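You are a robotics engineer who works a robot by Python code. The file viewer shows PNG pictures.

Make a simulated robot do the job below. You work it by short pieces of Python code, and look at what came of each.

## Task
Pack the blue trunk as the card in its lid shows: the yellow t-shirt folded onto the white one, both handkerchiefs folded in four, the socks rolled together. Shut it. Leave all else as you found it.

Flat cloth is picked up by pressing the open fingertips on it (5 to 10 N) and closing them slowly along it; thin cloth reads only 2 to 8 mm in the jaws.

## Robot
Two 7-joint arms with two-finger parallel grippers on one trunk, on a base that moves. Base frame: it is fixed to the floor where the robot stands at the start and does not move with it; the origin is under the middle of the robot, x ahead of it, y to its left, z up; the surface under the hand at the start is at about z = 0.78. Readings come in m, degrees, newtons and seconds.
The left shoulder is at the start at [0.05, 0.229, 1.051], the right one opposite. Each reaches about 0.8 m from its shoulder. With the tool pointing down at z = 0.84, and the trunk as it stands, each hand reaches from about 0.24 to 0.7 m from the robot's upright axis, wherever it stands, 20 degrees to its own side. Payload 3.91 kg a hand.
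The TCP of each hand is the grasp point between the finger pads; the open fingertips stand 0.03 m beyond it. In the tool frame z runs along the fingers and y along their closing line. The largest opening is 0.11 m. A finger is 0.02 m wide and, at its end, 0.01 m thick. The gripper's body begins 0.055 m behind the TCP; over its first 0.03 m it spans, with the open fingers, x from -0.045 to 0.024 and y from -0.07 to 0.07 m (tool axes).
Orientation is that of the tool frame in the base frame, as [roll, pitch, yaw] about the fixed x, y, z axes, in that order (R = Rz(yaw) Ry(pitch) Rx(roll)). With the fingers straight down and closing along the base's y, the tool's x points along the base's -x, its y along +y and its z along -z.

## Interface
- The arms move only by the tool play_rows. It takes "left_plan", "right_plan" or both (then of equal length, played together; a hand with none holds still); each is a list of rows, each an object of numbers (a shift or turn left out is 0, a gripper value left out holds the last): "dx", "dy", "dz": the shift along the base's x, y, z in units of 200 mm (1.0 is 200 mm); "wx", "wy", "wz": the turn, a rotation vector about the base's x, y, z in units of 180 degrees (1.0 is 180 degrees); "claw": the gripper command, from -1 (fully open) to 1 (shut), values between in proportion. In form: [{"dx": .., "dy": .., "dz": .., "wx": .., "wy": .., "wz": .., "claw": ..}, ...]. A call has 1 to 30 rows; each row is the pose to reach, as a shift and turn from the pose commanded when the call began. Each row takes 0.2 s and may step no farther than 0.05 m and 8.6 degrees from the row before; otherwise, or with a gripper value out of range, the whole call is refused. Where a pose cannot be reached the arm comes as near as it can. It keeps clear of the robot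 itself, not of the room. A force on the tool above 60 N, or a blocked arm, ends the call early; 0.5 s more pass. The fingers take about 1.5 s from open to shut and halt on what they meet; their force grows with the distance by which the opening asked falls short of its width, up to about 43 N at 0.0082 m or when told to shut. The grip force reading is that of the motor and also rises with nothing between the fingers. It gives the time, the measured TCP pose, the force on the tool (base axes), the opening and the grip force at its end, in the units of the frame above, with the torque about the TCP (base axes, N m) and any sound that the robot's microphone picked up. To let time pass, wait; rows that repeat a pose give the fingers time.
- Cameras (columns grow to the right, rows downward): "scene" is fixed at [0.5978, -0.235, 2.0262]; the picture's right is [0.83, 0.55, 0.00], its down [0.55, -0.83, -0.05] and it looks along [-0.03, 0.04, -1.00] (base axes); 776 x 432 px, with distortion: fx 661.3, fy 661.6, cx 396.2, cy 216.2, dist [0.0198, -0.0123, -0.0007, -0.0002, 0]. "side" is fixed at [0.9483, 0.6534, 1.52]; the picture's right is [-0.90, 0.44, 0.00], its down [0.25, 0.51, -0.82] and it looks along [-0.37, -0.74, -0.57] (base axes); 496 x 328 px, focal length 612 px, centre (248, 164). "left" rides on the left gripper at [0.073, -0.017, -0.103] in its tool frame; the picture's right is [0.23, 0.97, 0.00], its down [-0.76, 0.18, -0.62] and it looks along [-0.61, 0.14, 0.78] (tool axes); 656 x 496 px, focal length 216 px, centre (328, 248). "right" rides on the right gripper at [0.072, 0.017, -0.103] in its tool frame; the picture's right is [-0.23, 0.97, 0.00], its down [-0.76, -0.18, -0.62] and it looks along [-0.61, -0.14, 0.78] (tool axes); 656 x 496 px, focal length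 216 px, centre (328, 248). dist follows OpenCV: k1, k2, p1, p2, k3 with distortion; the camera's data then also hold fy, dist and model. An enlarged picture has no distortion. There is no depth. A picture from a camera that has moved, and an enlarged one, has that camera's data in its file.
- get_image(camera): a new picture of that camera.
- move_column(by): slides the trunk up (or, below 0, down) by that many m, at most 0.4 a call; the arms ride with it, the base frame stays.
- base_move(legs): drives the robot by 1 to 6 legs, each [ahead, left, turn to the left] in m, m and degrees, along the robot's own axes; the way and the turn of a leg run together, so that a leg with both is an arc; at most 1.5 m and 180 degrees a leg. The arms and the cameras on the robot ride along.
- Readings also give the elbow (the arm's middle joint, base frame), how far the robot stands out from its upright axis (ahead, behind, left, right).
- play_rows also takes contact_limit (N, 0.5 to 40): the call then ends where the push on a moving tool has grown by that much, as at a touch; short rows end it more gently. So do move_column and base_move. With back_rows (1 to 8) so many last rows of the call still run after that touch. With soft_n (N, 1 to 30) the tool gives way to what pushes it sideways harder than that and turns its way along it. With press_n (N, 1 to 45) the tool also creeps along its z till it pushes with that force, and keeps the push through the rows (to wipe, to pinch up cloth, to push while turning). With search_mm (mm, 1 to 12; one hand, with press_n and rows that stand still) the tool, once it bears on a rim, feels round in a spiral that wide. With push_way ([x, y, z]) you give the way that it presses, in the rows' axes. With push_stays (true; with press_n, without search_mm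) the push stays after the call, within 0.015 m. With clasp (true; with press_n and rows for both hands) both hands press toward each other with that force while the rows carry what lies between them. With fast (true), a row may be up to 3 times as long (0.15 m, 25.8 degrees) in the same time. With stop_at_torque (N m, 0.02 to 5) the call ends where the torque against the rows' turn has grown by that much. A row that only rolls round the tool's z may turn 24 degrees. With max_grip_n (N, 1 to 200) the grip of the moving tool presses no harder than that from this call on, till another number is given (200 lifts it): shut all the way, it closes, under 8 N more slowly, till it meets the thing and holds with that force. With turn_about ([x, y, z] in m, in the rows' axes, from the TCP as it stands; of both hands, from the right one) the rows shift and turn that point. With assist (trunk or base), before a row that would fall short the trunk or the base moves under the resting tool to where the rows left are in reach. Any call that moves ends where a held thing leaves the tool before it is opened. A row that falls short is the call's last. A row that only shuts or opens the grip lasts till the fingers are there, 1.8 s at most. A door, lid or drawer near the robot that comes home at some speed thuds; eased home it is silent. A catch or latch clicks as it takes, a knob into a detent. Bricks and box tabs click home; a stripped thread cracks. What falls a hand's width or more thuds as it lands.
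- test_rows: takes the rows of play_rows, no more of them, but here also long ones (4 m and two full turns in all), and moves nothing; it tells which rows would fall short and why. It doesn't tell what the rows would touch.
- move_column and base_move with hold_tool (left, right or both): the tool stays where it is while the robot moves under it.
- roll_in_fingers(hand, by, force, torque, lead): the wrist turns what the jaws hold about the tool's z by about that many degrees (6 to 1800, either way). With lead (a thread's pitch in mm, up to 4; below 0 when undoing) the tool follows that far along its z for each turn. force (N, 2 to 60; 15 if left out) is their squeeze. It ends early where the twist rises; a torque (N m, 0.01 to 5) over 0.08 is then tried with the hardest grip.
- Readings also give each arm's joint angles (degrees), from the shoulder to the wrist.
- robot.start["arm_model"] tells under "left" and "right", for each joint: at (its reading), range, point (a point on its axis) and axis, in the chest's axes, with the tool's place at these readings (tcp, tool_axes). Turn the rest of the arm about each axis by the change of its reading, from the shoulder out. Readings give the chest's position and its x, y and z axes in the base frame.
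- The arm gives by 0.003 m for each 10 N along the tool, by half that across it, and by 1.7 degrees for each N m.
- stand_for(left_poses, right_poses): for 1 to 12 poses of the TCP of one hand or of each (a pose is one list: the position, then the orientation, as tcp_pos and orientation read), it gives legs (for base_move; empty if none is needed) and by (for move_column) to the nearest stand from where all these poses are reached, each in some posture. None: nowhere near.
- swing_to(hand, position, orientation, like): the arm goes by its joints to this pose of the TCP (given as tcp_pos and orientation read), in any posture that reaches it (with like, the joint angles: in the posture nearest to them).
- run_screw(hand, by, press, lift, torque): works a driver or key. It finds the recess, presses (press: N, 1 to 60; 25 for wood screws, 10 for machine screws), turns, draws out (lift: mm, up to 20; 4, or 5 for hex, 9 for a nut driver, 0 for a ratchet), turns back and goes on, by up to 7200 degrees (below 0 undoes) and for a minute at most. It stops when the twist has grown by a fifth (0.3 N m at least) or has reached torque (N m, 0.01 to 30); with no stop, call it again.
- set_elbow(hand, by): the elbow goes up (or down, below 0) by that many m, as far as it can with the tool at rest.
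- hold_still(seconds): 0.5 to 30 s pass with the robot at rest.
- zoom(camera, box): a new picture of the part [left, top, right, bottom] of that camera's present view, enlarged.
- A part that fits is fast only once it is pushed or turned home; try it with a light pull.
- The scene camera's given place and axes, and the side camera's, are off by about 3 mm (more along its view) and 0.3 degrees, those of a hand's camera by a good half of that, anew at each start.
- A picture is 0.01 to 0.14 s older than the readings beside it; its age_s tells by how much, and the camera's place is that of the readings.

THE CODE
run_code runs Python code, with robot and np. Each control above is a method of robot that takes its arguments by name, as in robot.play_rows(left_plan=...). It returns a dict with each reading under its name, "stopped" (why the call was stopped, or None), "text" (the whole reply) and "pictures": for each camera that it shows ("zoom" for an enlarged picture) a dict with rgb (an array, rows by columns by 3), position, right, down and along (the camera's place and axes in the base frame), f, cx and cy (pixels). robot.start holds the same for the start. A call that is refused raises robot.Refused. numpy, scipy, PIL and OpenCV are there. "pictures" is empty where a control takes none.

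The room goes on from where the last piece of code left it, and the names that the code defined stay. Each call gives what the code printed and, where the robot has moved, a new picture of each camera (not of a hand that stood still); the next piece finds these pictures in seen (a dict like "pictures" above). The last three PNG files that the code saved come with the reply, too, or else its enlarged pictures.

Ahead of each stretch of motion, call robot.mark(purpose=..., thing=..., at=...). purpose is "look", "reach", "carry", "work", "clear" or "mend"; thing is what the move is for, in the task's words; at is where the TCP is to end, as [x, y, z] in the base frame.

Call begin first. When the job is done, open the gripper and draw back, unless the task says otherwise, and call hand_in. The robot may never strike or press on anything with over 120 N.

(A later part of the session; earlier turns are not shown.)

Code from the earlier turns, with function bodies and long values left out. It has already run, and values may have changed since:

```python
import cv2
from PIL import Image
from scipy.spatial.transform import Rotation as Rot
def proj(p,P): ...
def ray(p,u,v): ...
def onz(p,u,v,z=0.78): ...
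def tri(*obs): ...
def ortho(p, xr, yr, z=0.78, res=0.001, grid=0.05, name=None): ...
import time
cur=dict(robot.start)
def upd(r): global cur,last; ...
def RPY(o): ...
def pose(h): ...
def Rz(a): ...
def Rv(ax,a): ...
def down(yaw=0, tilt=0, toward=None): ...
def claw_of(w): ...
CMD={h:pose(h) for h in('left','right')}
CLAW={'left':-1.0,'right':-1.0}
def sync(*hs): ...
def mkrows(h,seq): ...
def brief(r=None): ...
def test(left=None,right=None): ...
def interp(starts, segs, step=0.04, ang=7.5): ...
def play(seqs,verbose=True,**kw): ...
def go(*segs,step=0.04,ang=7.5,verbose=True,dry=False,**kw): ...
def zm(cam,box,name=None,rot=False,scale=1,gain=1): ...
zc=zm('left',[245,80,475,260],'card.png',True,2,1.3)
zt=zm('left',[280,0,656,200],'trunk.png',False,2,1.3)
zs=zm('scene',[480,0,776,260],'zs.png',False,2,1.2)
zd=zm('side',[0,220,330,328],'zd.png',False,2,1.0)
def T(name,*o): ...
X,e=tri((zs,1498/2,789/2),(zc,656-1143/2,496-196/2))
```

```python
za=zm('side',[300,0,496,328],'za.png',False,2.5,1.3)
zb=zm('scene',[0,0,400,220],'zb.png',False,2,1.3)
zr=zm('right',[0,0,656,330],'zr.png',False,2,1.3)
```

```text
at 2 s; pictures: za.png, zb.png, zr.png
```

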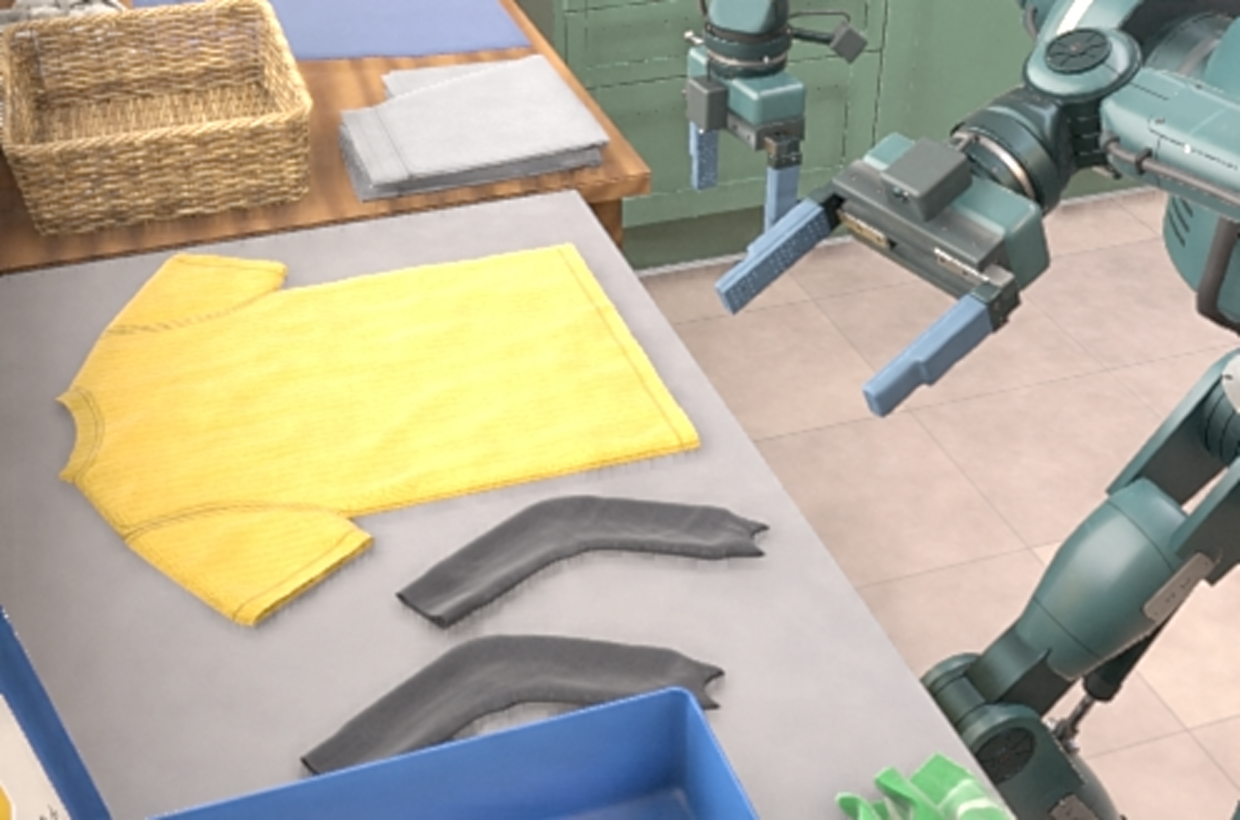

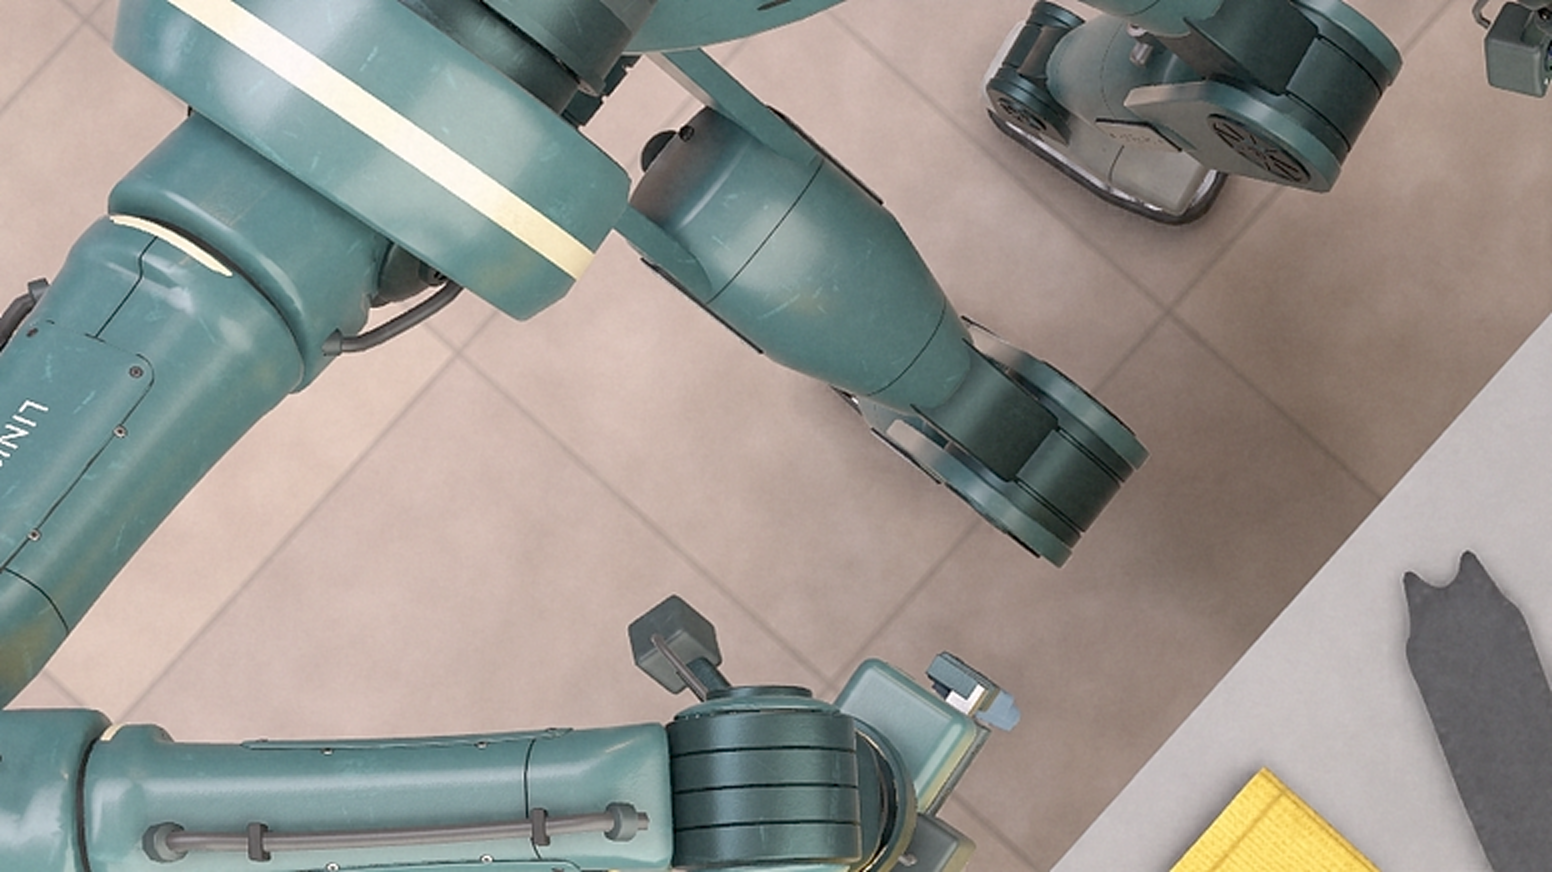

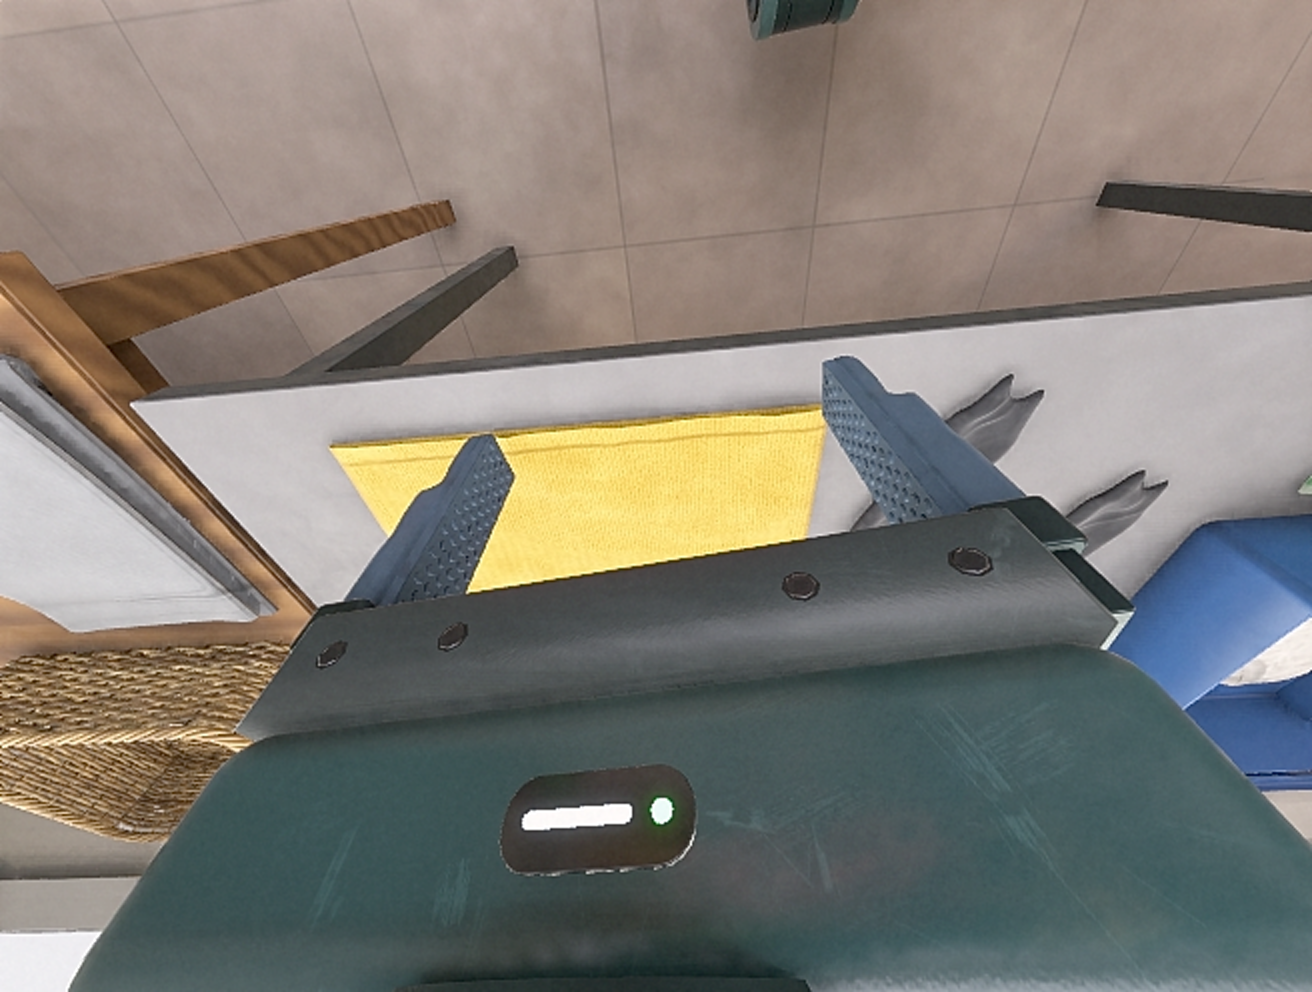

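```python
brief()
for n,u,v in[('table leg R foot',515,255),('wood leg foot',452,212),('table leg L foot',1102,195)]: print(n,onz(zr,u/2,v/2,0.0))
print('knee R front',tri((zr,760/2,38/2),(zb,1060/2,566/2)))
print('knee L',tri((za,1005/2.5,755/2.5),(zb,1370/2,40/2)))
def onplane(p,u,v,n,d):
    r=ray(p,u,v);n=np.array(n,float);return p['position']+r*(d-p['position']@n)/(r@n)
for n,u,v,y in[('hip L front',1205,400,0.16),('thigh',1110,495,0.15),('knee',925,680,0.14),('chest front',1165,240,0.0),('chest low',1200,320,0.0)]: print(n,onplane(za,u/2.5,v/2.5,[0,1,0],y))
print('table corner',onz(zr,132/2,403/2,0.78),onz(za,577/2.5,190/2.5,0.78))
AM=robot.start['arm_model']
def mkfk(h):
    m=AM[h];at=np.radians(m['at']);P=np.array(m['point']);A=np.array(m['axis']);A/=np.linalg.norm(A,axis=1)[:,None]
    t=np.array(m['tcp']);Rt=Rot.from_matrix(np.array(m['tool_axes']).T).as_matrix()
    K=[np.array([[0,-a[2],a[1]],[a[2],0,-a[0]],[-a[1],a[0],0]]) for a in A];K2=[k@k for k in K]
    def fk(q):
        R=np.eye(3);o=np.zeros(3);pts=[];ax=[]
        for i in range(7):
            pts.append(R@P[i]+o);ax.append(R@A[i])
            d=q[i]-at[i];Ri=np.eye(3)+np.sin(d)*K[i]+(1-np.cos(d))*K2[i]
            o=o+R@(P[i]-Ri@P[i]);R=R@Ri
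        return R@t+o,R@Rt,np.array(pts),np.array(ax)
    return fk
FK={h:mkfk(h) for h in AM};LIM={h:np.radians(AM[h]['range']) for h in AM}
p,R,pts,ax=FK['left'](np.radians(cur['left_joint angles']))
print(p+cur['chest position'],Rot.from_matrix(R).as_euler('xyz',degrees=True),pts[3]+cur['chest position'])
print(np.linalg.norm(pts[3]-pts[1]),np.linalg.norm(pts[5]-pts[3]),np.linalg.norm(p-pts[5]))
```

```text
t 2.4 stopped None base [0.0023, 0.0001, -0.1] chest [-0.0001, -0.0, 1.0515]
  left [0.5396, 0.08, 1.1005] [179.7, 65.2, -172.4] F [-0.1, -0.1, 0.0] w 0.11 g 0.2 q [115.7, 26.7, -94.1, 109.5, -131.1, 89.7, -89.8] el [0.3079, 0.3508, 1.174]
  right [0.3433, -0.3305, 0.9563] [179.6, -0.3, -179.8] F [0.0, -0.3, 0.1] w 0.11 g 0.0 q [-11.7, 118.3, 17.7, 123.1, 116.3, -78.7, 37.5] el [0.0997, -0.4988, 1.197]
table leg R foot [ 0.3682 -0.6449  0.    ]
wood leg foot [ 0.2668 -0.738   0.    ]
table leg L foot [0.5331 0.5555 0.    ]
knee R front (array([ 0.2038, -0.187 ,  0.4125]), [0.0029591762501829442, 0.002959176250182951])
knee L (array([0.3026, 0.0975, 0.6922]), [0.05266734233726939, 0.052667342337269475])
hip L front [0.3374 0.16   1.0376]
thigh [0.3836 0.15   0.9791]
knee [0.4913 0.14   0.8696]
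chest front [0.2184 0.     1.0342]
chest low [0.1659 0.     0.9577]
table corner [ 0.3218 -0.701   0.78  ] [ 0.326  -0.7108  0.78  ]
[0.5394 0.0799 1.1006] [ 179.8034   65.215  -172.2512] [0.3082 0.3504 1.1742]
0.3106357059086464 0.30060632712059476 0.19000539808195618
at 2 s; pictures: none, as the robot has not moved
```

```python
for n,u,v,y in[('hip front',1205,400,-0.12),('thigh',1110,495,-0.12),('knee',925,680,-0.14),('chest front',1165,240,-0.05),('chest low',1200,320,-0.05)]: print(n,onplane(za,u/2.5,v/2.5,[0,1,0],y))
for z in (0.85,0.9,0.95,1.0): print(z,onz(zb,840/2,3/2,z),onz(zb,700/2,47/2,z))
def ik(h,p,R,q0,it=60,wpost=0.0):
    q=np.array(q0,float);lo,hi=LIM[h][:,0]+0.03,LIM[h][:,1]-0.03;mid=(lo+hi)/2
    for _ in range(it):
        t,Rm,pts,ax=FK[h](q)
        e=np.r_[p-t,0.3*cv2.Rodrigues(R@Rm.T)[0].ravel()]
        if np.linalg.norm(e)<2e-4: break
        J=np.vstack([np.cross(ax,t-pts).T,0.3*ax.T])
        w=np.ones(7)
        for _k in range(2):
            Jw=J*w
            dq=w*(Jw.T@np.linalg.solve(Jw@Jw.T+1e-4*np.eye(6),e))
            bad=((q<=lo+1e-6)&(dq<0))|((q>=hi-1e-6)&(dq>0))
            if not bad.any(): break
            w[bad]=0
        m=np.abs(dq).max()
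        if m>0.3: dq*=0.3/m
        q=np.clip(q+dq,lo,hi)
    return q,np.linalg.norm(e)
def tochest(base,p,R,zc=1.0515):
    Rb=Rz(base[2]);return Rb.inv().apply(np.asarray(p)-[base[0],base[1],zc]),(Rb.inv()*R).as_matrix()
print(robot.stand_for(left_poses=[[0.47,-0.11,0.81,180,0,180]],right_poses=[[0.70,-0.14,0.81,180,0,180]])['text'])
```

```text
hip front [-0.0093 -0.12    0.7638]
thigh [ 0.0808 -0.12    0.689 ]
knee [ 0.242  -0.14    0.5148]
chest front [ 0.1625 -0.05    0.997 ]
chest low [ 0.106  -0.05    0.9147]
0.85 [ 0.0799 -0.0407  0.85  ] [ 0.0376 -0.0938  0.85  ]
0.9 [ 0.1019 -0.049   0.9   ] [ 0.0614 -0.0998  0.9   ]
0.95 [ 0.1239 -0.0572  0.95  ] [ 0.0853 -0.1058  0.95  ]
1.0 [ 0.1459 -0.0655  1.    ] [ 0.1091 -0.1118  1.    ]
legs: [[0.225, 0.0, 0.0]]
by: 0.0
at 2 s; pictures: scene, side
```

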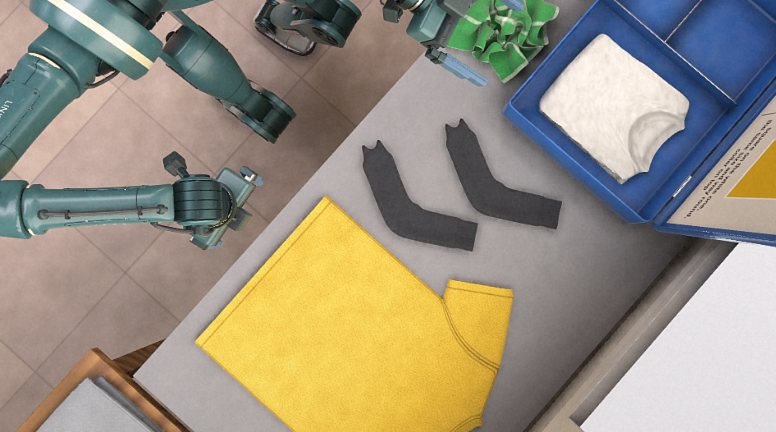

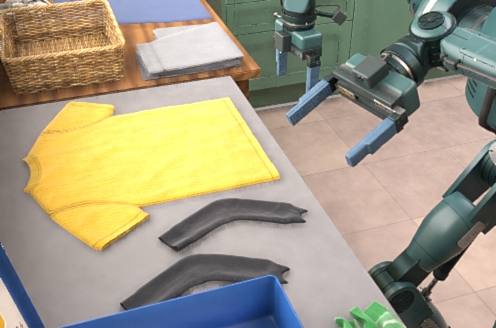

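```python
t0=time.time()
for yaw in (0,90,-90,180):
    print('right yaw',yaw,test(right=[([0.35,-0.2,0.9],down(yaw/2),None),([0.35,-0.1,0.81],down(yaw),None)]+[([x,0.0,0.81],down(yaw),None) for x in (0.33,0.30,0.28,0.26,0.24,0.22,0.20)]))
print(time.time()-t0)
print(test(left=[([0.5,0.23,0.85],down(0),None)]+[([x,0.23,0.81],down(0),None) for x in (0.58,0.6,0.62,0.64,0.66,0.68)]))
```

```text
right yaw 0 right hand would fall short: row 2, 3, 4, 5, 6, 7, 8, 9 (row 2: joint 1, 2 at its end (1 is at the shoulder); short by 0.025 m and 0.0 degrees; the last pose is in reach with the trunk moved by -0.25 m; with assist the robot looks for a place from which the rows are in reach)
right yaw 90 right hand would fall short: row 2, 3, 4, 5, 6, 7, 8, 9 (row 2: joint 1, 2 at its end (1 is at the shoulder); short by 0.026 m and 9.0 degrees; another posture of the arm reaches the last pose; with assist the robot looks for a place from which the rows are in reach)
right yaw -90 right hand would fall short: row 2, 3, 4, 5, 6, 7, 8, 9 (row 2: joint 1, 2 at its end (1 is at the shoulder); short by 0.026 m and 9.0 degrees; another posture of the arm reaches the last pose; with assist the robot looks for a place from which the rows are in reach)
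right yaw 180 right hand would fall short: row 2, 3, 4, 5, 6, 7, 8, 9 (row 2: joint 1, 2 at its end (1 is at the shoulder); short by 0.026 m and 16.0 degrees; another posture of the arm reaches the last pose; with assist the robot looks for a place from which the rows are in reach)
0.7405734062194824
left hand would fall short: row 7 (row 7: joint 7 at its end (1 is at the shoulder); short by 0.021 m and 0.0 degrees; no clear posture reaches the last pose from here; it does with the base 0.1 m ahead and 0.0 to the left; it does with the tool turned by [0.0, -30.0, 0.0] degrees about the base axes; with assist the robot looks for a place from which the rows are in reach)
at 2 s; pictures: scene, side
```

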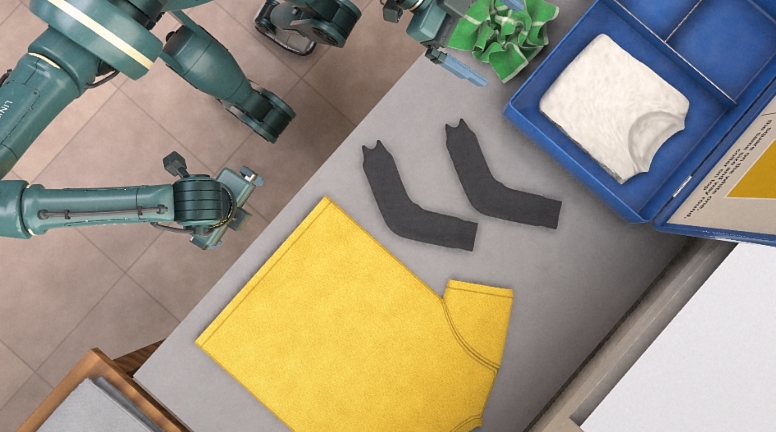

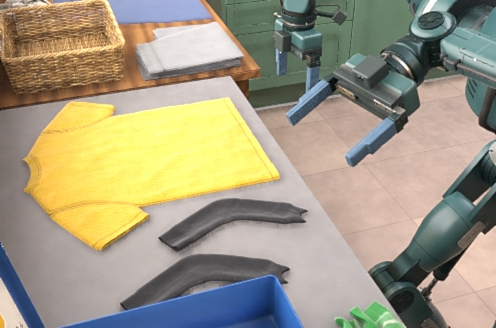

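```python
rng=np.random.default_rng(0)
def margin(h,q): return np.degrees(np.minimum(q-LIM[h][:,0],LIM[h][:,1]-q)).min()
def family(h,p,R,n=60):
    out=[]
    for _ in range(n):
        q,e=ik(h,p,R,rng.uniform(LIM[h][:,0],LIM[h][:,1]))
        if e<1e-3: out.append((margin(h,q),q,FK[h](q)[2][3]))
    return sorted(out,key=lambda o:-o[0])
for h,p in[('right',[0.30,-0.1,0.81]),('right',[0.55,-0.2,0.81]),('left',[0.55,0.2,0.81])]:
    pc,Rc=tochest((0,0,0),p,down(0))
    print(h,p)
    for m,q,el in family(h,pc,Rc)[:14]: print('  ',round(m),np.degrees(q).round(),el.round(2))
```

```text
right [0.3, -0.1, 0.81]
   12 [ 121.   22. -132.  132.   95.  -50.   97.] [ 0.31 -0.33  0.14]
   12 [ 114.   27. -125.  132.   91.  -59.   97.] [ 0.31 -0.36  0.1 ]
   12 [  64.   36.  -76.  132.   73. -103.   91.] [ 0.29 -0.39 -0.11]
   12 [ 111.   29. -123.  132.   90.  -61.   97.] [ 0.31 -0.36  0.09]
   12 [  66.   36.  -77.  132.   74. -101.   92.] [ 0.29 -0.4  -0.1 ]
   12 [  66.   36.  -78.  132. -106.  101.  -88.] [ 0.29 -0.4  -0.1 ]
   12 [  70.   37.  -81.  132. -105.   98.  -87.] [ 0.3  -0.4  -0.09]
   7 [  58.   34.  -70.  132.   70. -108.   90.] [ 0.28 -0.39 -0.14]
   6 [  56.   34.  -68.  132.   70. -109.   89.] [ 0.28 -0.39 -0.14]
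   6 [  56.   34.  -68.  132. -111.  109.  -91.] [ 0.28 -0.39 -0.14]
   5 [ 131.   12. -142.  132.  104.  -36.   93.] [ 0.29 -0.28  0.19]
   4 [ 132.   10. -143.  132.  -75.   34.  -88.] [ 0.29 -0.27  0.19]
   2 [ 134.    8. -145.  132.  -73.   31.  -89.] [ 0.28 -0.26  0.2 ]
   2 [  51.   32.  -63.  132.   67. -113.   87.] [ 0.27 -0.38 -0.16]
right [0.55, -0.2, 0.81]
   35 [  90.   34. -100.   77.  -88.   80. -137.] [ 0.32 -0.39 -0.  ]
   32 [  87.   34.  -94.   77.  -91.   83. -137.] [ 0.32 -0.39 -0.02]
   31 [ 100.   31. -116.   77.  103.  -72.   41.] [ 0.32 -0.37  0.04]
   25 [ 103.   30. -122.   77.  108.  -69.   40.] [ 0.32 -0.37  0.05]
   23 [  77.   34.  -78.   77. -101.   92. -138.] [ 0.31 -0.38 -0.06]
   22 [ 105.   29. -125.   77.  -70.   67. -140.] [ 0.32 -0.36  0.06]
   22 [  75.   33.  -76.   77. -103.   93. -139.] [ 0.31 -0.38 -0.06]
   19 [ 72.  32. -69.  77.  72. -96.  40.] [ 0.31 -0.38 -0.08]
   17 [ 69.  32. -65.  77.  70. -98.  40.] [ 0.31 -0.38 -0.09]
   15 [ 108.   26. -132.   77.  -64.   63. -142.] [ 0.32 -0.35  0.08]
   9 [  62.   28.  -52.   77.   59. -106.   36.] [ 0.3  -0.36 -0.12]
   8 [ 111.   23. -139.   77.  123.  -59.   36.] [ 0.33 -0.34  0.09]
   5 [ 113.   22. -142.   77.  -54.   58. -146.] [ 0.33 -0.33  0.1 ]
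   5 [  58.   24.  -43.   77.   52. -110.   33.] [ 0.3  -0.34 -0.14]
left [0.55, 0.2, 0.81]
   36 [  92.   33. -103.   77.   95.  -79.   42.] [0.32 0.38 0.01]
   35 [  90.   34. -100.   77.   92.  -80.   43.] [ 0.32  0.39 -0.  ]
   32 [  88.   34.  -96.   77.  -90.   83. -137.] [ 0.32  0.39 -0.01]
   26 [ 80.  34. -84.  77.  82. -89.  42.] [ 0.31  0.39 -0.04]
   25 [  79.   34.  -81.   77. -100.   90. -138.] [ 0.31  0.39 -0.05]
   24 [  78.   34.  -79.   77. -101.   91. -138.] [ 0.31  0.38 -0.05]
   23 [ 104.   29. -124.   77.  110.  -67.   40.] [0.32 0.36 0.06]
   21 [  74.   33.  -74.   77. -104.   94. -139.] [ 0.31  0.38 -0.07]
   21 [ 105.   28. -126.   77.  112.  -66.   39.] [0.32 0.36 0.06]
   10 [  63.   28.  -54.   77. -119.  105. -143.] [ 0.31  0.36 -0.12]
   9 [  62.   27.  -51.   77. -121.  106. -144.] [ 0.3   0.36 -0.12]
   6 [  58.   24.  -44.   77. -128.  109. -147.] [ 0.3   0.34 -0.14]
   5 [  58.   24.  -43.   77. -129.  110. -147.] [ 0.3   0.34 -0.14]
   5 [  57.   24.  -42.   77. -129.  110. -147.] [ 0.3   0.34 -0.14]
at 2 s; pictures: none, as the robot has not moved
```

```python
def shot(cam,xr,yr,z=0.78,res=0.0005,name=None,grid=0.02,gain=1.0):
    c=np.array([[x,y,z] for x in xr for y in yr])
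    p0=robot.get_image(camera=cam)['pictures'][cam]
    uv=proj(p0,c);H,W=p0['rgb'].shape[:2]
    uv=np.where(np.isnan(uv),np.array([W/2,H/2]),uv)
    b=[max(0,uv[:,0].min()),max(0,uv[:,1].min()),min(W,uv[:,0].max()),min(H,uv[:,1].max())]
    p=zm(cam,b)
    if gain!=1:
        p=dict(p);p['rgb']=(255*(p['rgb']/255.)**(1/gain)).astype(np.uint8)
    ortho(p,xr,yr,z,res,grid,name);return p
ps=shot('scene',(0.42,0.86),(-0.26,0.12),0.785,0.0005,'socks.png',0.02,1.3)
im=ortho(ps,(0.42,0.86),(-0.23,0.05),0.785,0.0005,0)
g=cv2.GaussianBlur(im,(0,0),1.5).astype(int);m=((g.max(2)<115)&(g.max(2)-g.min(2)<25)).astype(np.uint8)
n,lab,st,cen=cv2.connectedComponentsWithStats(m)
for i in range(1,n):
    if st[i,4]>20000:
        print('blob',st[i],0.86-cen[i,1]*0.0005,0.05-cen[i,0]*0.0005)
        for r in range(st[i,1],st[i,1]+st[i,3],40):
            c=np.where(lab[r]==i)[0];print('   x %.3f y %.4f..%.4f mid %.4f'%(0.86-r*0.0005,0.05-c[0]*0.0005,0.05-c[-1]*0.0005,0.05-c.mean()*0.0005))
```

```text
blob [   26    65   260   563 67329] 0.686994081302262 -0.03314202646704986
   x 0.828 y -0.0365..-0.0395 mid -0.0380
   x 0.807 y 0.0100..-0.0470 mid -0.0185
   x 0.787 y 0.0025..-0.0575 mid -0.0275
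   x 0.767 y -0.0025..-0.0655 mid -0.0340
   x 0.747 y -0.0110..-0.0735 mid -0.0422
   x 0.728 y -0.0190..-0.0810 mid -0.0500
   x 0.708 y -0.0245..-0.0890 mid -0.0567
   x 0.688 y -0.0245..-0.0920 mid -0.0582
   x 0.667 y -0.0185..-0.0875 mid -0.0530
   x 0.647 y -0.0055..-0.0755 mid -0.0405
   x 0.627 y 0.0080..-0.0625 mid -0.0272
   x 0.607 y 0.0230..-0.0485 mid -0.0127
   x 0.587 y 0.0290..-0.0340 mid -0.0025
   x 0.568 y 0.0370..-0.0195 mid 0.0088
   x 0.547 y 0.0125..0.0085 mid 0.0105
blob [  268   281   259   563 66739] 0.578608339951153 -0.15447551656452746
   x 0.720 y -0.1595..-0.1610 mid -0.1603
   x 0.700 y -0.1120..-0.1685 mid -0.1402
   x 0.679 y -0.1195..-0.1790 mid -0.1492
   x 0.659 y -0.1245..-0.1870 mid -0.1557
   x 0.639 y -0.1325..-0.1950 mid -0.1638
   x 0.619 y -0.1400..-0.2025 mid -0.1713
   x 0.599 y -0.1460..-0.2100 mid -0.1780
   x 0.579 y -0.1465..-0.2130 mid -0.1798
   x 0.559 y -0.1400..-0.2080 mid -0.1740
   x 0.539 y -0.1270..-0.1970 mid -0.1620
   x 0.519 y -0.1130..-0.1835 mid -0.1482
   x 0.499 y -0.0980..-0.1695 mid -0.1337
   x 0.479 y -0.0915..-0.1550 mid -0.1233
   x 0.459 y -0.0840..-0.1400 mid -0.1120
   x 0.440 y -0.1085..-0.1130 mid -0.1108
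at 2 s; pictures: socks.png
```

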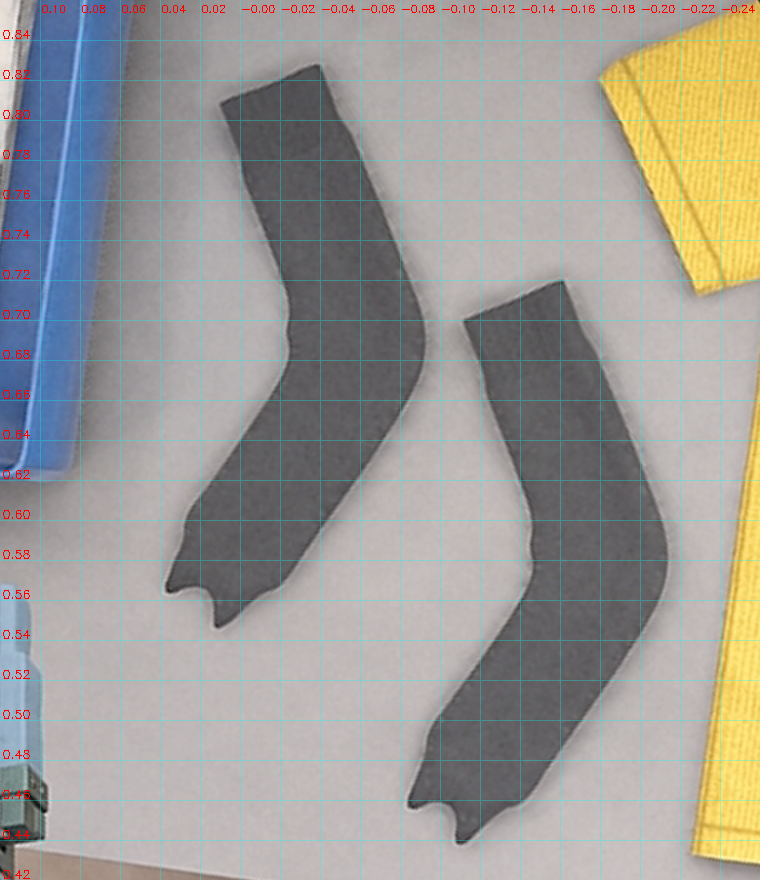

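```python
def base(): return np.array(cur['robot x, y, heading'],float)
def leg_to(b,frm=None):
    a=base() if frm is None else np.array(frm,float)
    th=np.radians(b[2]-a[2]);d=Rz(-a[2]).apply([b[0]-a[0],b[1]-a[1],0])[:2]
    if abs(th)>1e-4:
        V=np.array([[np.sin(th),-(1-np.cos(th))],[1-np.cos(th),np.sin(th)]])/th;d=np.linalg.solve(V,d)
    return [float(d[0]),float(d[1]),float(np.degrees(th))]
def drive(*bs,**kw):
    legs=[];f=None
    for b in bs: legs.append(leg_to(b,f));f=b
    r=upd(robot.base_move(legs=legs,**kw));sync();brief(r);return r
def asif(b,p,R):
    # the world pose now that becomes (p,R) once the base has gone to b
    a=base();D=Rz(a[2]-b[2]);q=D.apply([p[0]-b[0],p[1]-b[1],0])
    return np.array([q[0]+a[0],q[1]+a[1],p[2]]),D*R
def rpy(R): return [float(v) for v in R.as_euler('xyz',degrees=True)]
B=(0.22,0.10,-30)
gT=np.array([0.488,-0.128]);gC=np.array([0.677,-0.1495]);OFF=np.array([0.1084,0.1213])
RT=down(56);RC=down(111)
pl,Rl=asif(B,[*gC,0.92],RC);pr,Rr=asif(B,[*gT,0.92],RT)
print(pl,pr)
print(go({'left':(pl,Rl,claw_of(0.04))},dry=True))
for h,p,R in(('right',pr,Rr),('left',pl,Rl)):
    pc,Rc=tochest(base(),p,R)
    for m,q,el in family(h,pc,Rc,30)[:6]: print(h,round(m),np.degrees(q).round(),el.round(2))
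```

```text
[0.5228 0.0116 0.92  ] [ 0.3483 -0.064   0.92  ]
(19, 'every row is in reach')
right 25 [ 130.   22. -120.  119.  119.  -64.   -6.] [ 0.28 -0.33  0.18]
right 5 [  79.   25.  -67.  119.   90. -110.    6.] [ 0.33 -0.35 -0.05]
right 3 [ 137.   18. -127.  119.  -54.   57.  169.] [ 0.26 -0.31  0.21]
right 3 [  78.   25.  -66.  119.   89. -112.    6.] [ 0.33 -0.34 -0.05]
left 15 [ 91.   9. -80.  71. -93. 100.  22.] [0.36 0.26 0.01]
left 14 [  95.   10.  -86.   71.   93.  -96. -158.] [0.36 0.26 0.03]
left 7 [  84.    7.  -68.   71. -104.  108.   21.] [ 0.36  0.25 -0.03]
left 2 [  78.    5.  -59.   71. -113.  113.   19.] [ 0.36  0.24 -0.05]
at 2 s; pictures: scene, side
```

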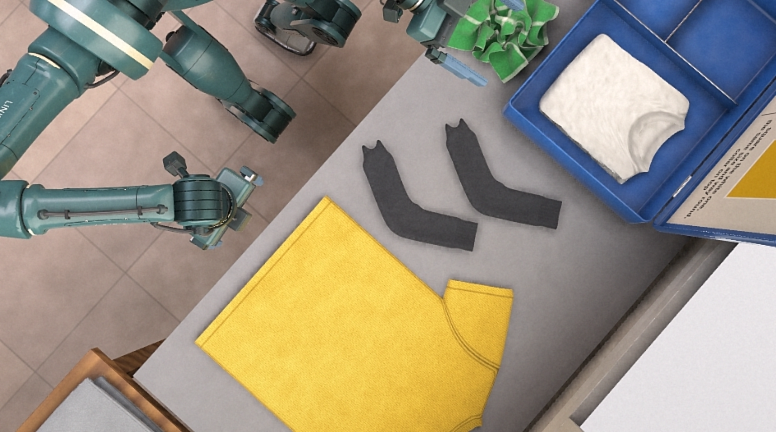

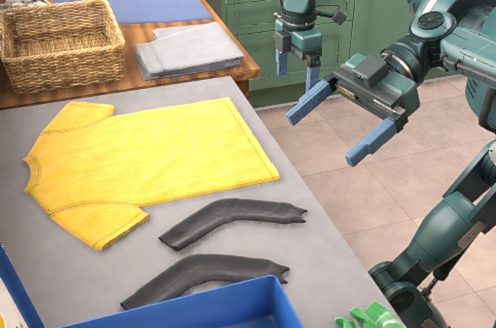

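```python
robot.mark(purpose='reach',thing='the nearer sock, at cuff and toe',at=[*gC,0.92])
go({'left':(pl,Rl,claw_of(0.04))},verbose=False)
r=upd(robot.swing_to(hand='right',position=[float(v) for v in pr],orientation=rpy(Rr),like=[105,27,-95,119,100,-85,0]));sync();brief(r)
drive(B)
```

```text
t 10.9 stopped None base [0.0023, 0.0001, -0.1] chest [-0.0001, 0.0001, 1.0512]
  left [0.5233, 0.0116, 0.9204] [179.8, 0.2, -39.1] F [0.1, 0.0, 0.0] w 0.0406 g 0.0 q [98.1, 9.5, -91.6, 69.2, -82.3, 92.7, 20.7] el [0.3563, 0.26, 1.094]
  right [0.3486, -0.0638, 0.92] [-179.9, 0.0, -93.9] F [0.2, -0.2, -0.1] w 0.11 g 0.2 q [102.9, 29.4, -91.8, 118.6, 102.0, -88.6, 2.7] el [0.323, -0.364, 1.113]
t 13.2 stopped None base [0.2121, 0.103, -29.9] chest [0.214, 0.1033, 1.0512]
  left [0.6726, -0.1491, 0.9202] [179.8, 0.2, -69.2] F [0.0, -0.1, -0.1] w 0.0406 g 0.0 q [98.1, 9.5, -91.6, 69.2, -82.3, 92.7, 20.7] el [0.6531, 0.15, 1.094]
  right [0.4834, -0.1269, 0.9201] [180.0, 0.1, -124.0] F [-0.1, -0.2, 0.0] w 0.11 g 0.1 q [102.9, 29.5, -91.7, 118.7, 102.0, -88.6, 2.8] el [0.311, -0.374, 1.113]
at 13 s; pictures: scene, right, left, side
```

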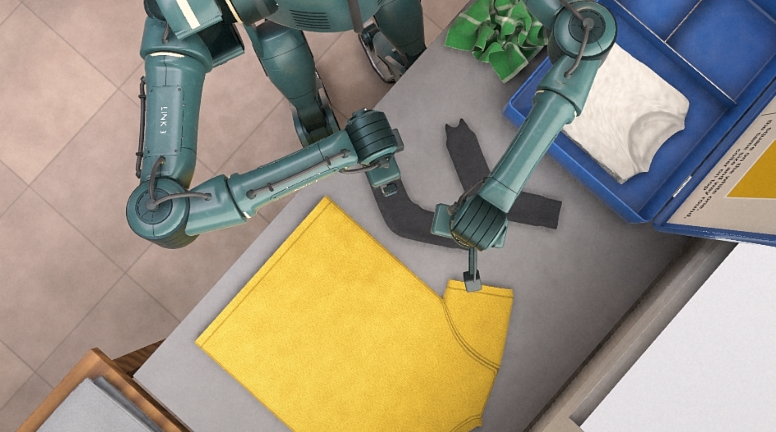

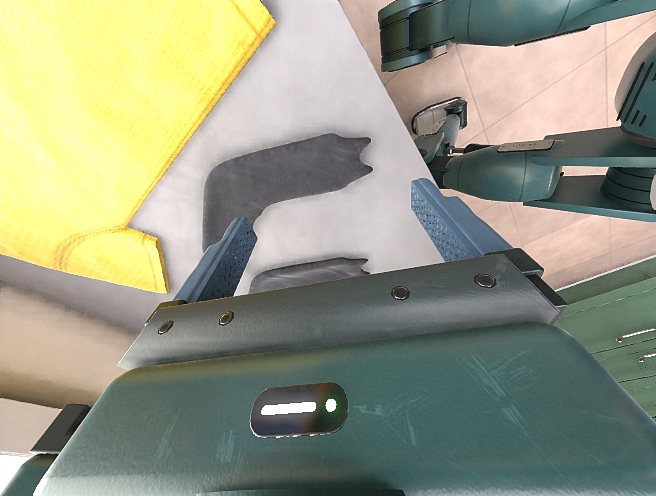

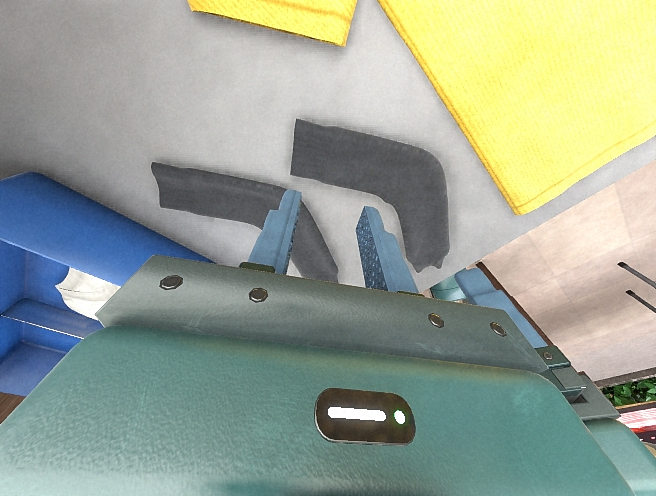

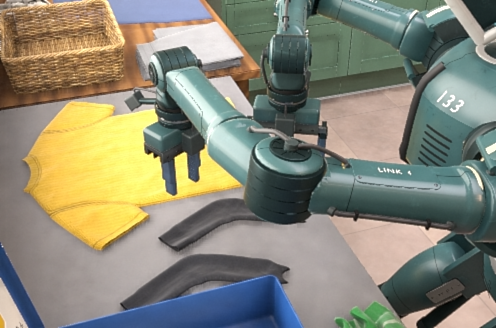

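```python
def side_by_side(ims,name):
    H=max(i.shape[0] for i in ims)
    Image.fromarray(np.hstack([np.pad(i,((0,H-i.shape[0]),(0,6),(0,0))) for i in ims])).save(name)
xr,yr=(0.42,0.86),(-0.26,0.08)
a=shot('left',xr,yr,0.785);b=shot('right',xr,yr,0.785)
side_by_side([ortho(a,xr,yr,0.785,0.0005,0.02),ortho(b,xr,yr,0.785,0.0005,0.02)],'v.png')
```

```text
at 13 s; pictures: v.png
```

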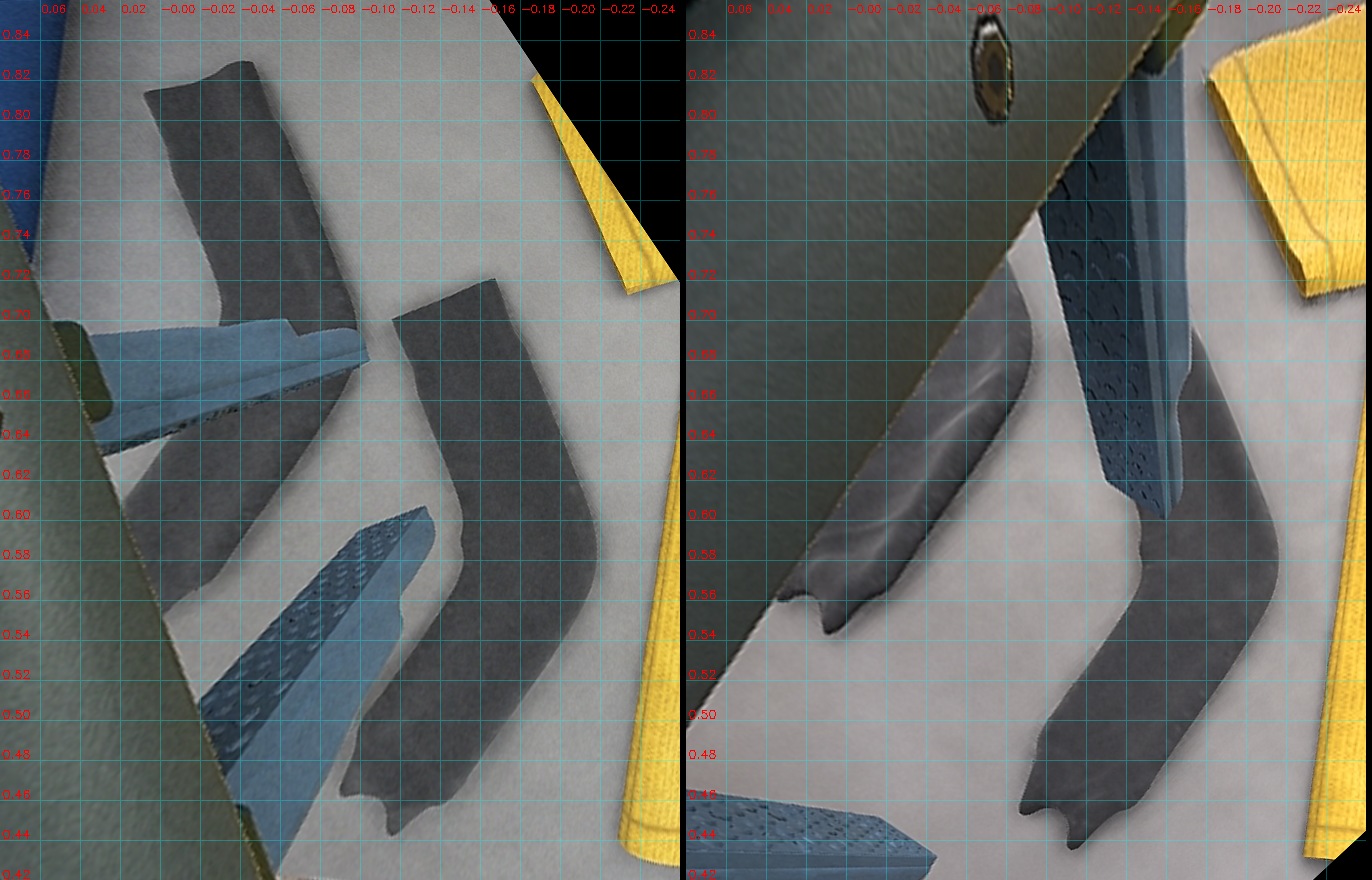

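```python
gC=np.array([0.678,-0.155]);gT=np.array([0.485,-0.131])
def still(hs,n,claws=None):
    return {h:[(CMD[h][0],CMD[h][1],CLAW[h] if claws is None else claws[h][i]) for i in range(n)] for h in hs}
def pinch(hs,force=7,nset=5,dw=0.005,**kw):
    ws={h:0.11*(1-CLAW[h])/2 for h in hs};n=int(np.ceil(max(ws.values())/dw))
    cl={h:[CLAW[h]]*nset+[claw_of(ws[h]*(1-i/n)) for i in range(1,n+1)]+[1.0] for h in hs}
    return play(still(hs,nset+n+1,cl),press_n=force,**kw)
robot.mark(purpose='reach',thing='the nearer sock, at cuff and toe',at=[*gC,0.81])
go({'left':([*gC,0.85],RC),'right':([*gT,0.85],RT,claw_of(0.04))},{'left':([*gC,0.82],),'right':([*gT,0.82],),'n':2},step=0.02)
r=play(still(['left','right'],5),press_n=7)
print(r['text'])
```

```text
t 14.8 stopped None base [0.2125, 0.1032, -29.9] chest [0.2142, 0.1036, 1.0536]
  left [0.678, -0.1549, 0.8206] [179.8, 0.1, -69.3] F [0.3, -0.1, -0.1] w 0.0406 g 0.0 q [88.7, 8.2, -96.4, 66.9, -88.4, 83.5, 19.5] el [0.653, 0.1418, 1.0441]
  right [0.4847, -0.1308, 0.8199] [-180.0, 0.2, -124.1] F [-0.2, 0.2, -0.4] w 0.0398 g 0.1 q [92.8, 29.1, -101.5, 118.9, 87.3, -79.7, 3.8] el [0.3181, -0.3761, 1.063]
t 16.1 stopped None base [0.2125, 0.1032, -29.9] chest [0.2139, 0.1038, 1.0534]
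  left [0.6778, -0.1549, 0.8073] [179.9, 0.1, -69.3] F [0.8, -0.4, 3.4] w 0.0406 g 0.1 q [87.5, 8.0, -97.0, 66.5, -89.2, 82.3, 19.4] el [0.6519, 0.142, 1.0367]
  right [0.4846, -0.1305, 0.814] [-180.0, 0.2, -124.1] F [-0.2, -0.6, 6.8] w 0.0398 g 0.1 q [92.1, 29.1, -101.9, 118.6, 86.4, -79.3, 3.7] el [0.3178, -0.376, 1.0601]
clock: 16.1
left_tcp_pos: [0.6778, -0.1549, 0.8073]
left_orientation: [179.9, 0.1, -69.3]
left_wrist_force: [0.8, -0.4, 3.4]
left_mean force: [0.19, -0.2, 0.46]
left_ft_torque: [0.08, -0.06, -0.01]
left_grip_width: 0.0406
left_grasp_force: 0.1
left_joint angles: [87.5, 8.0, -97.0, 66.5, -89.2, 82.3, 19.4]
left_elbow: [0.6519, 0.142, 1.0367]
right_tcp_pos: [0.4846, -0.1305, 0.814]
right_orientation: [-180.0, 0.2, -124.1]
right_wrist_force: [-0.2, -0.6, 6.8]
right_mean force: [-0.33, -0.23, 3.8]
right_ft_torque: [-0.07, 0.09, 0.0]
right_grip_width: 0.0398
right_grasp_force: 0.1
right_joint angles: [92.1, 29.1, -101.9, 118.6, 86.4, -79.3, 3.7]
right_elbow: [0.3178, -0.376, 1.0601]
left joints allow a turn about the tool's z of: [190.0, -150.0]
right joints allow a turn about the tool's z of: [170.0, -170.0]
trunk travel left (down, up): [-0.271, 0.232]
robot x, y, heading: [0.2125, 0.1032, -29.9]
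stands out: [0.63, 0.3, 0.32, 0.42]
chest position: [0.2139, 0.1038, 1.0534]
chest axes: [[0.8651, -0.5017, 0.0008], [0.5017, 0.8651, 0.0], [-0.0007, 0.0004, 1.0]]
at 16 s; pictures: scene, right, left, side
```

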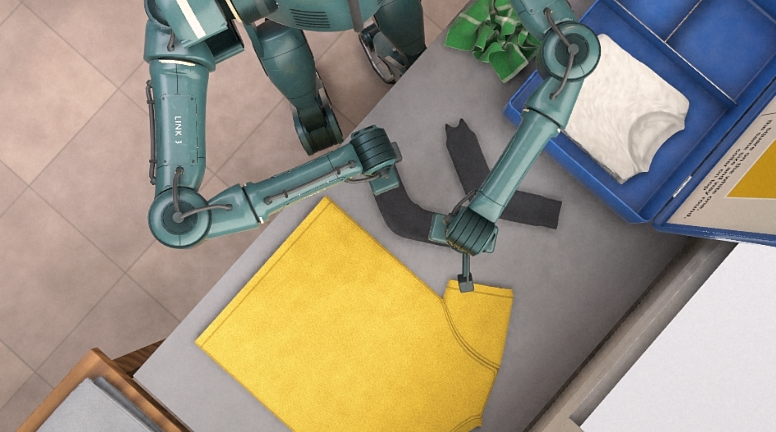

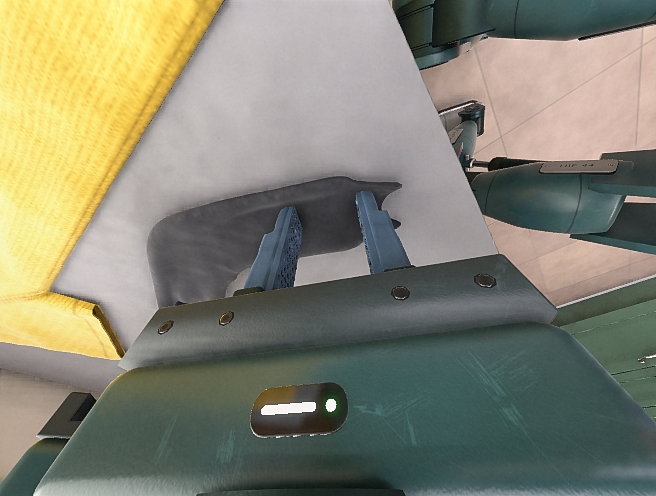

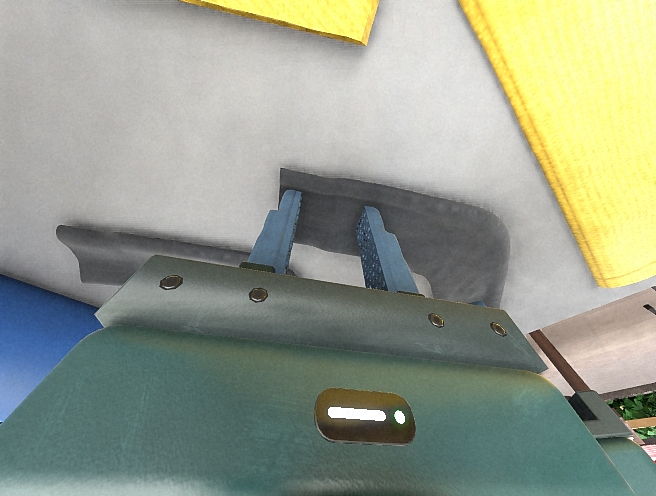

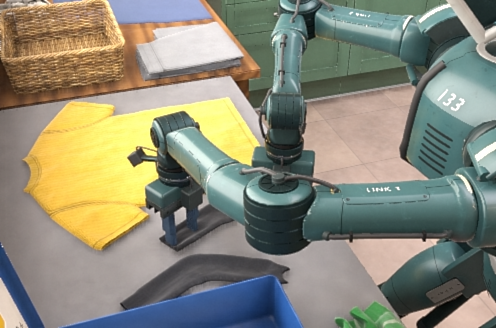

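```python
r=pinch(['left','right'],7,nset=3)
def hands(box=(230,130,430,280),name='h.png',gain=1.5,hs=('left','right')):
    ims=[]
    for h in hs:
        p=zm(h,box);ims.append((255*(p['rgb']/255.)**(1/gain)).astype(np.uint8))
    side_by_side(ims,name)
hands()
```

```text
t 23.8 stopped None base [0.2125, 0.1032, -29.9] chest [0.2137, 0.1039, 1.0533]
  left [0.6768, -0.1553, 0.8074] [-180.0, -0.2, -68.9] F [-2.0, -0.9, 6.3] w 0.0028 g 42.8 q [87.5, 8.1, -97.0, 66.8, -89.4, 82.0, 20.1] el [0.6519, 0.142, 1.0367]
  right [0.4859, -0.1306, 0.8142] [-179.5, 0.0, -124.2] F [1.2, 0.4, 9.0] w 0.0045 g 4.9 q [92.0, 28.8, -101.9, 118.5, 85.9, -79.6, 4.0] el [0.3201, -0.375, 1.059]
at 24 s; pictures: scene, right, left, side, h.png
```

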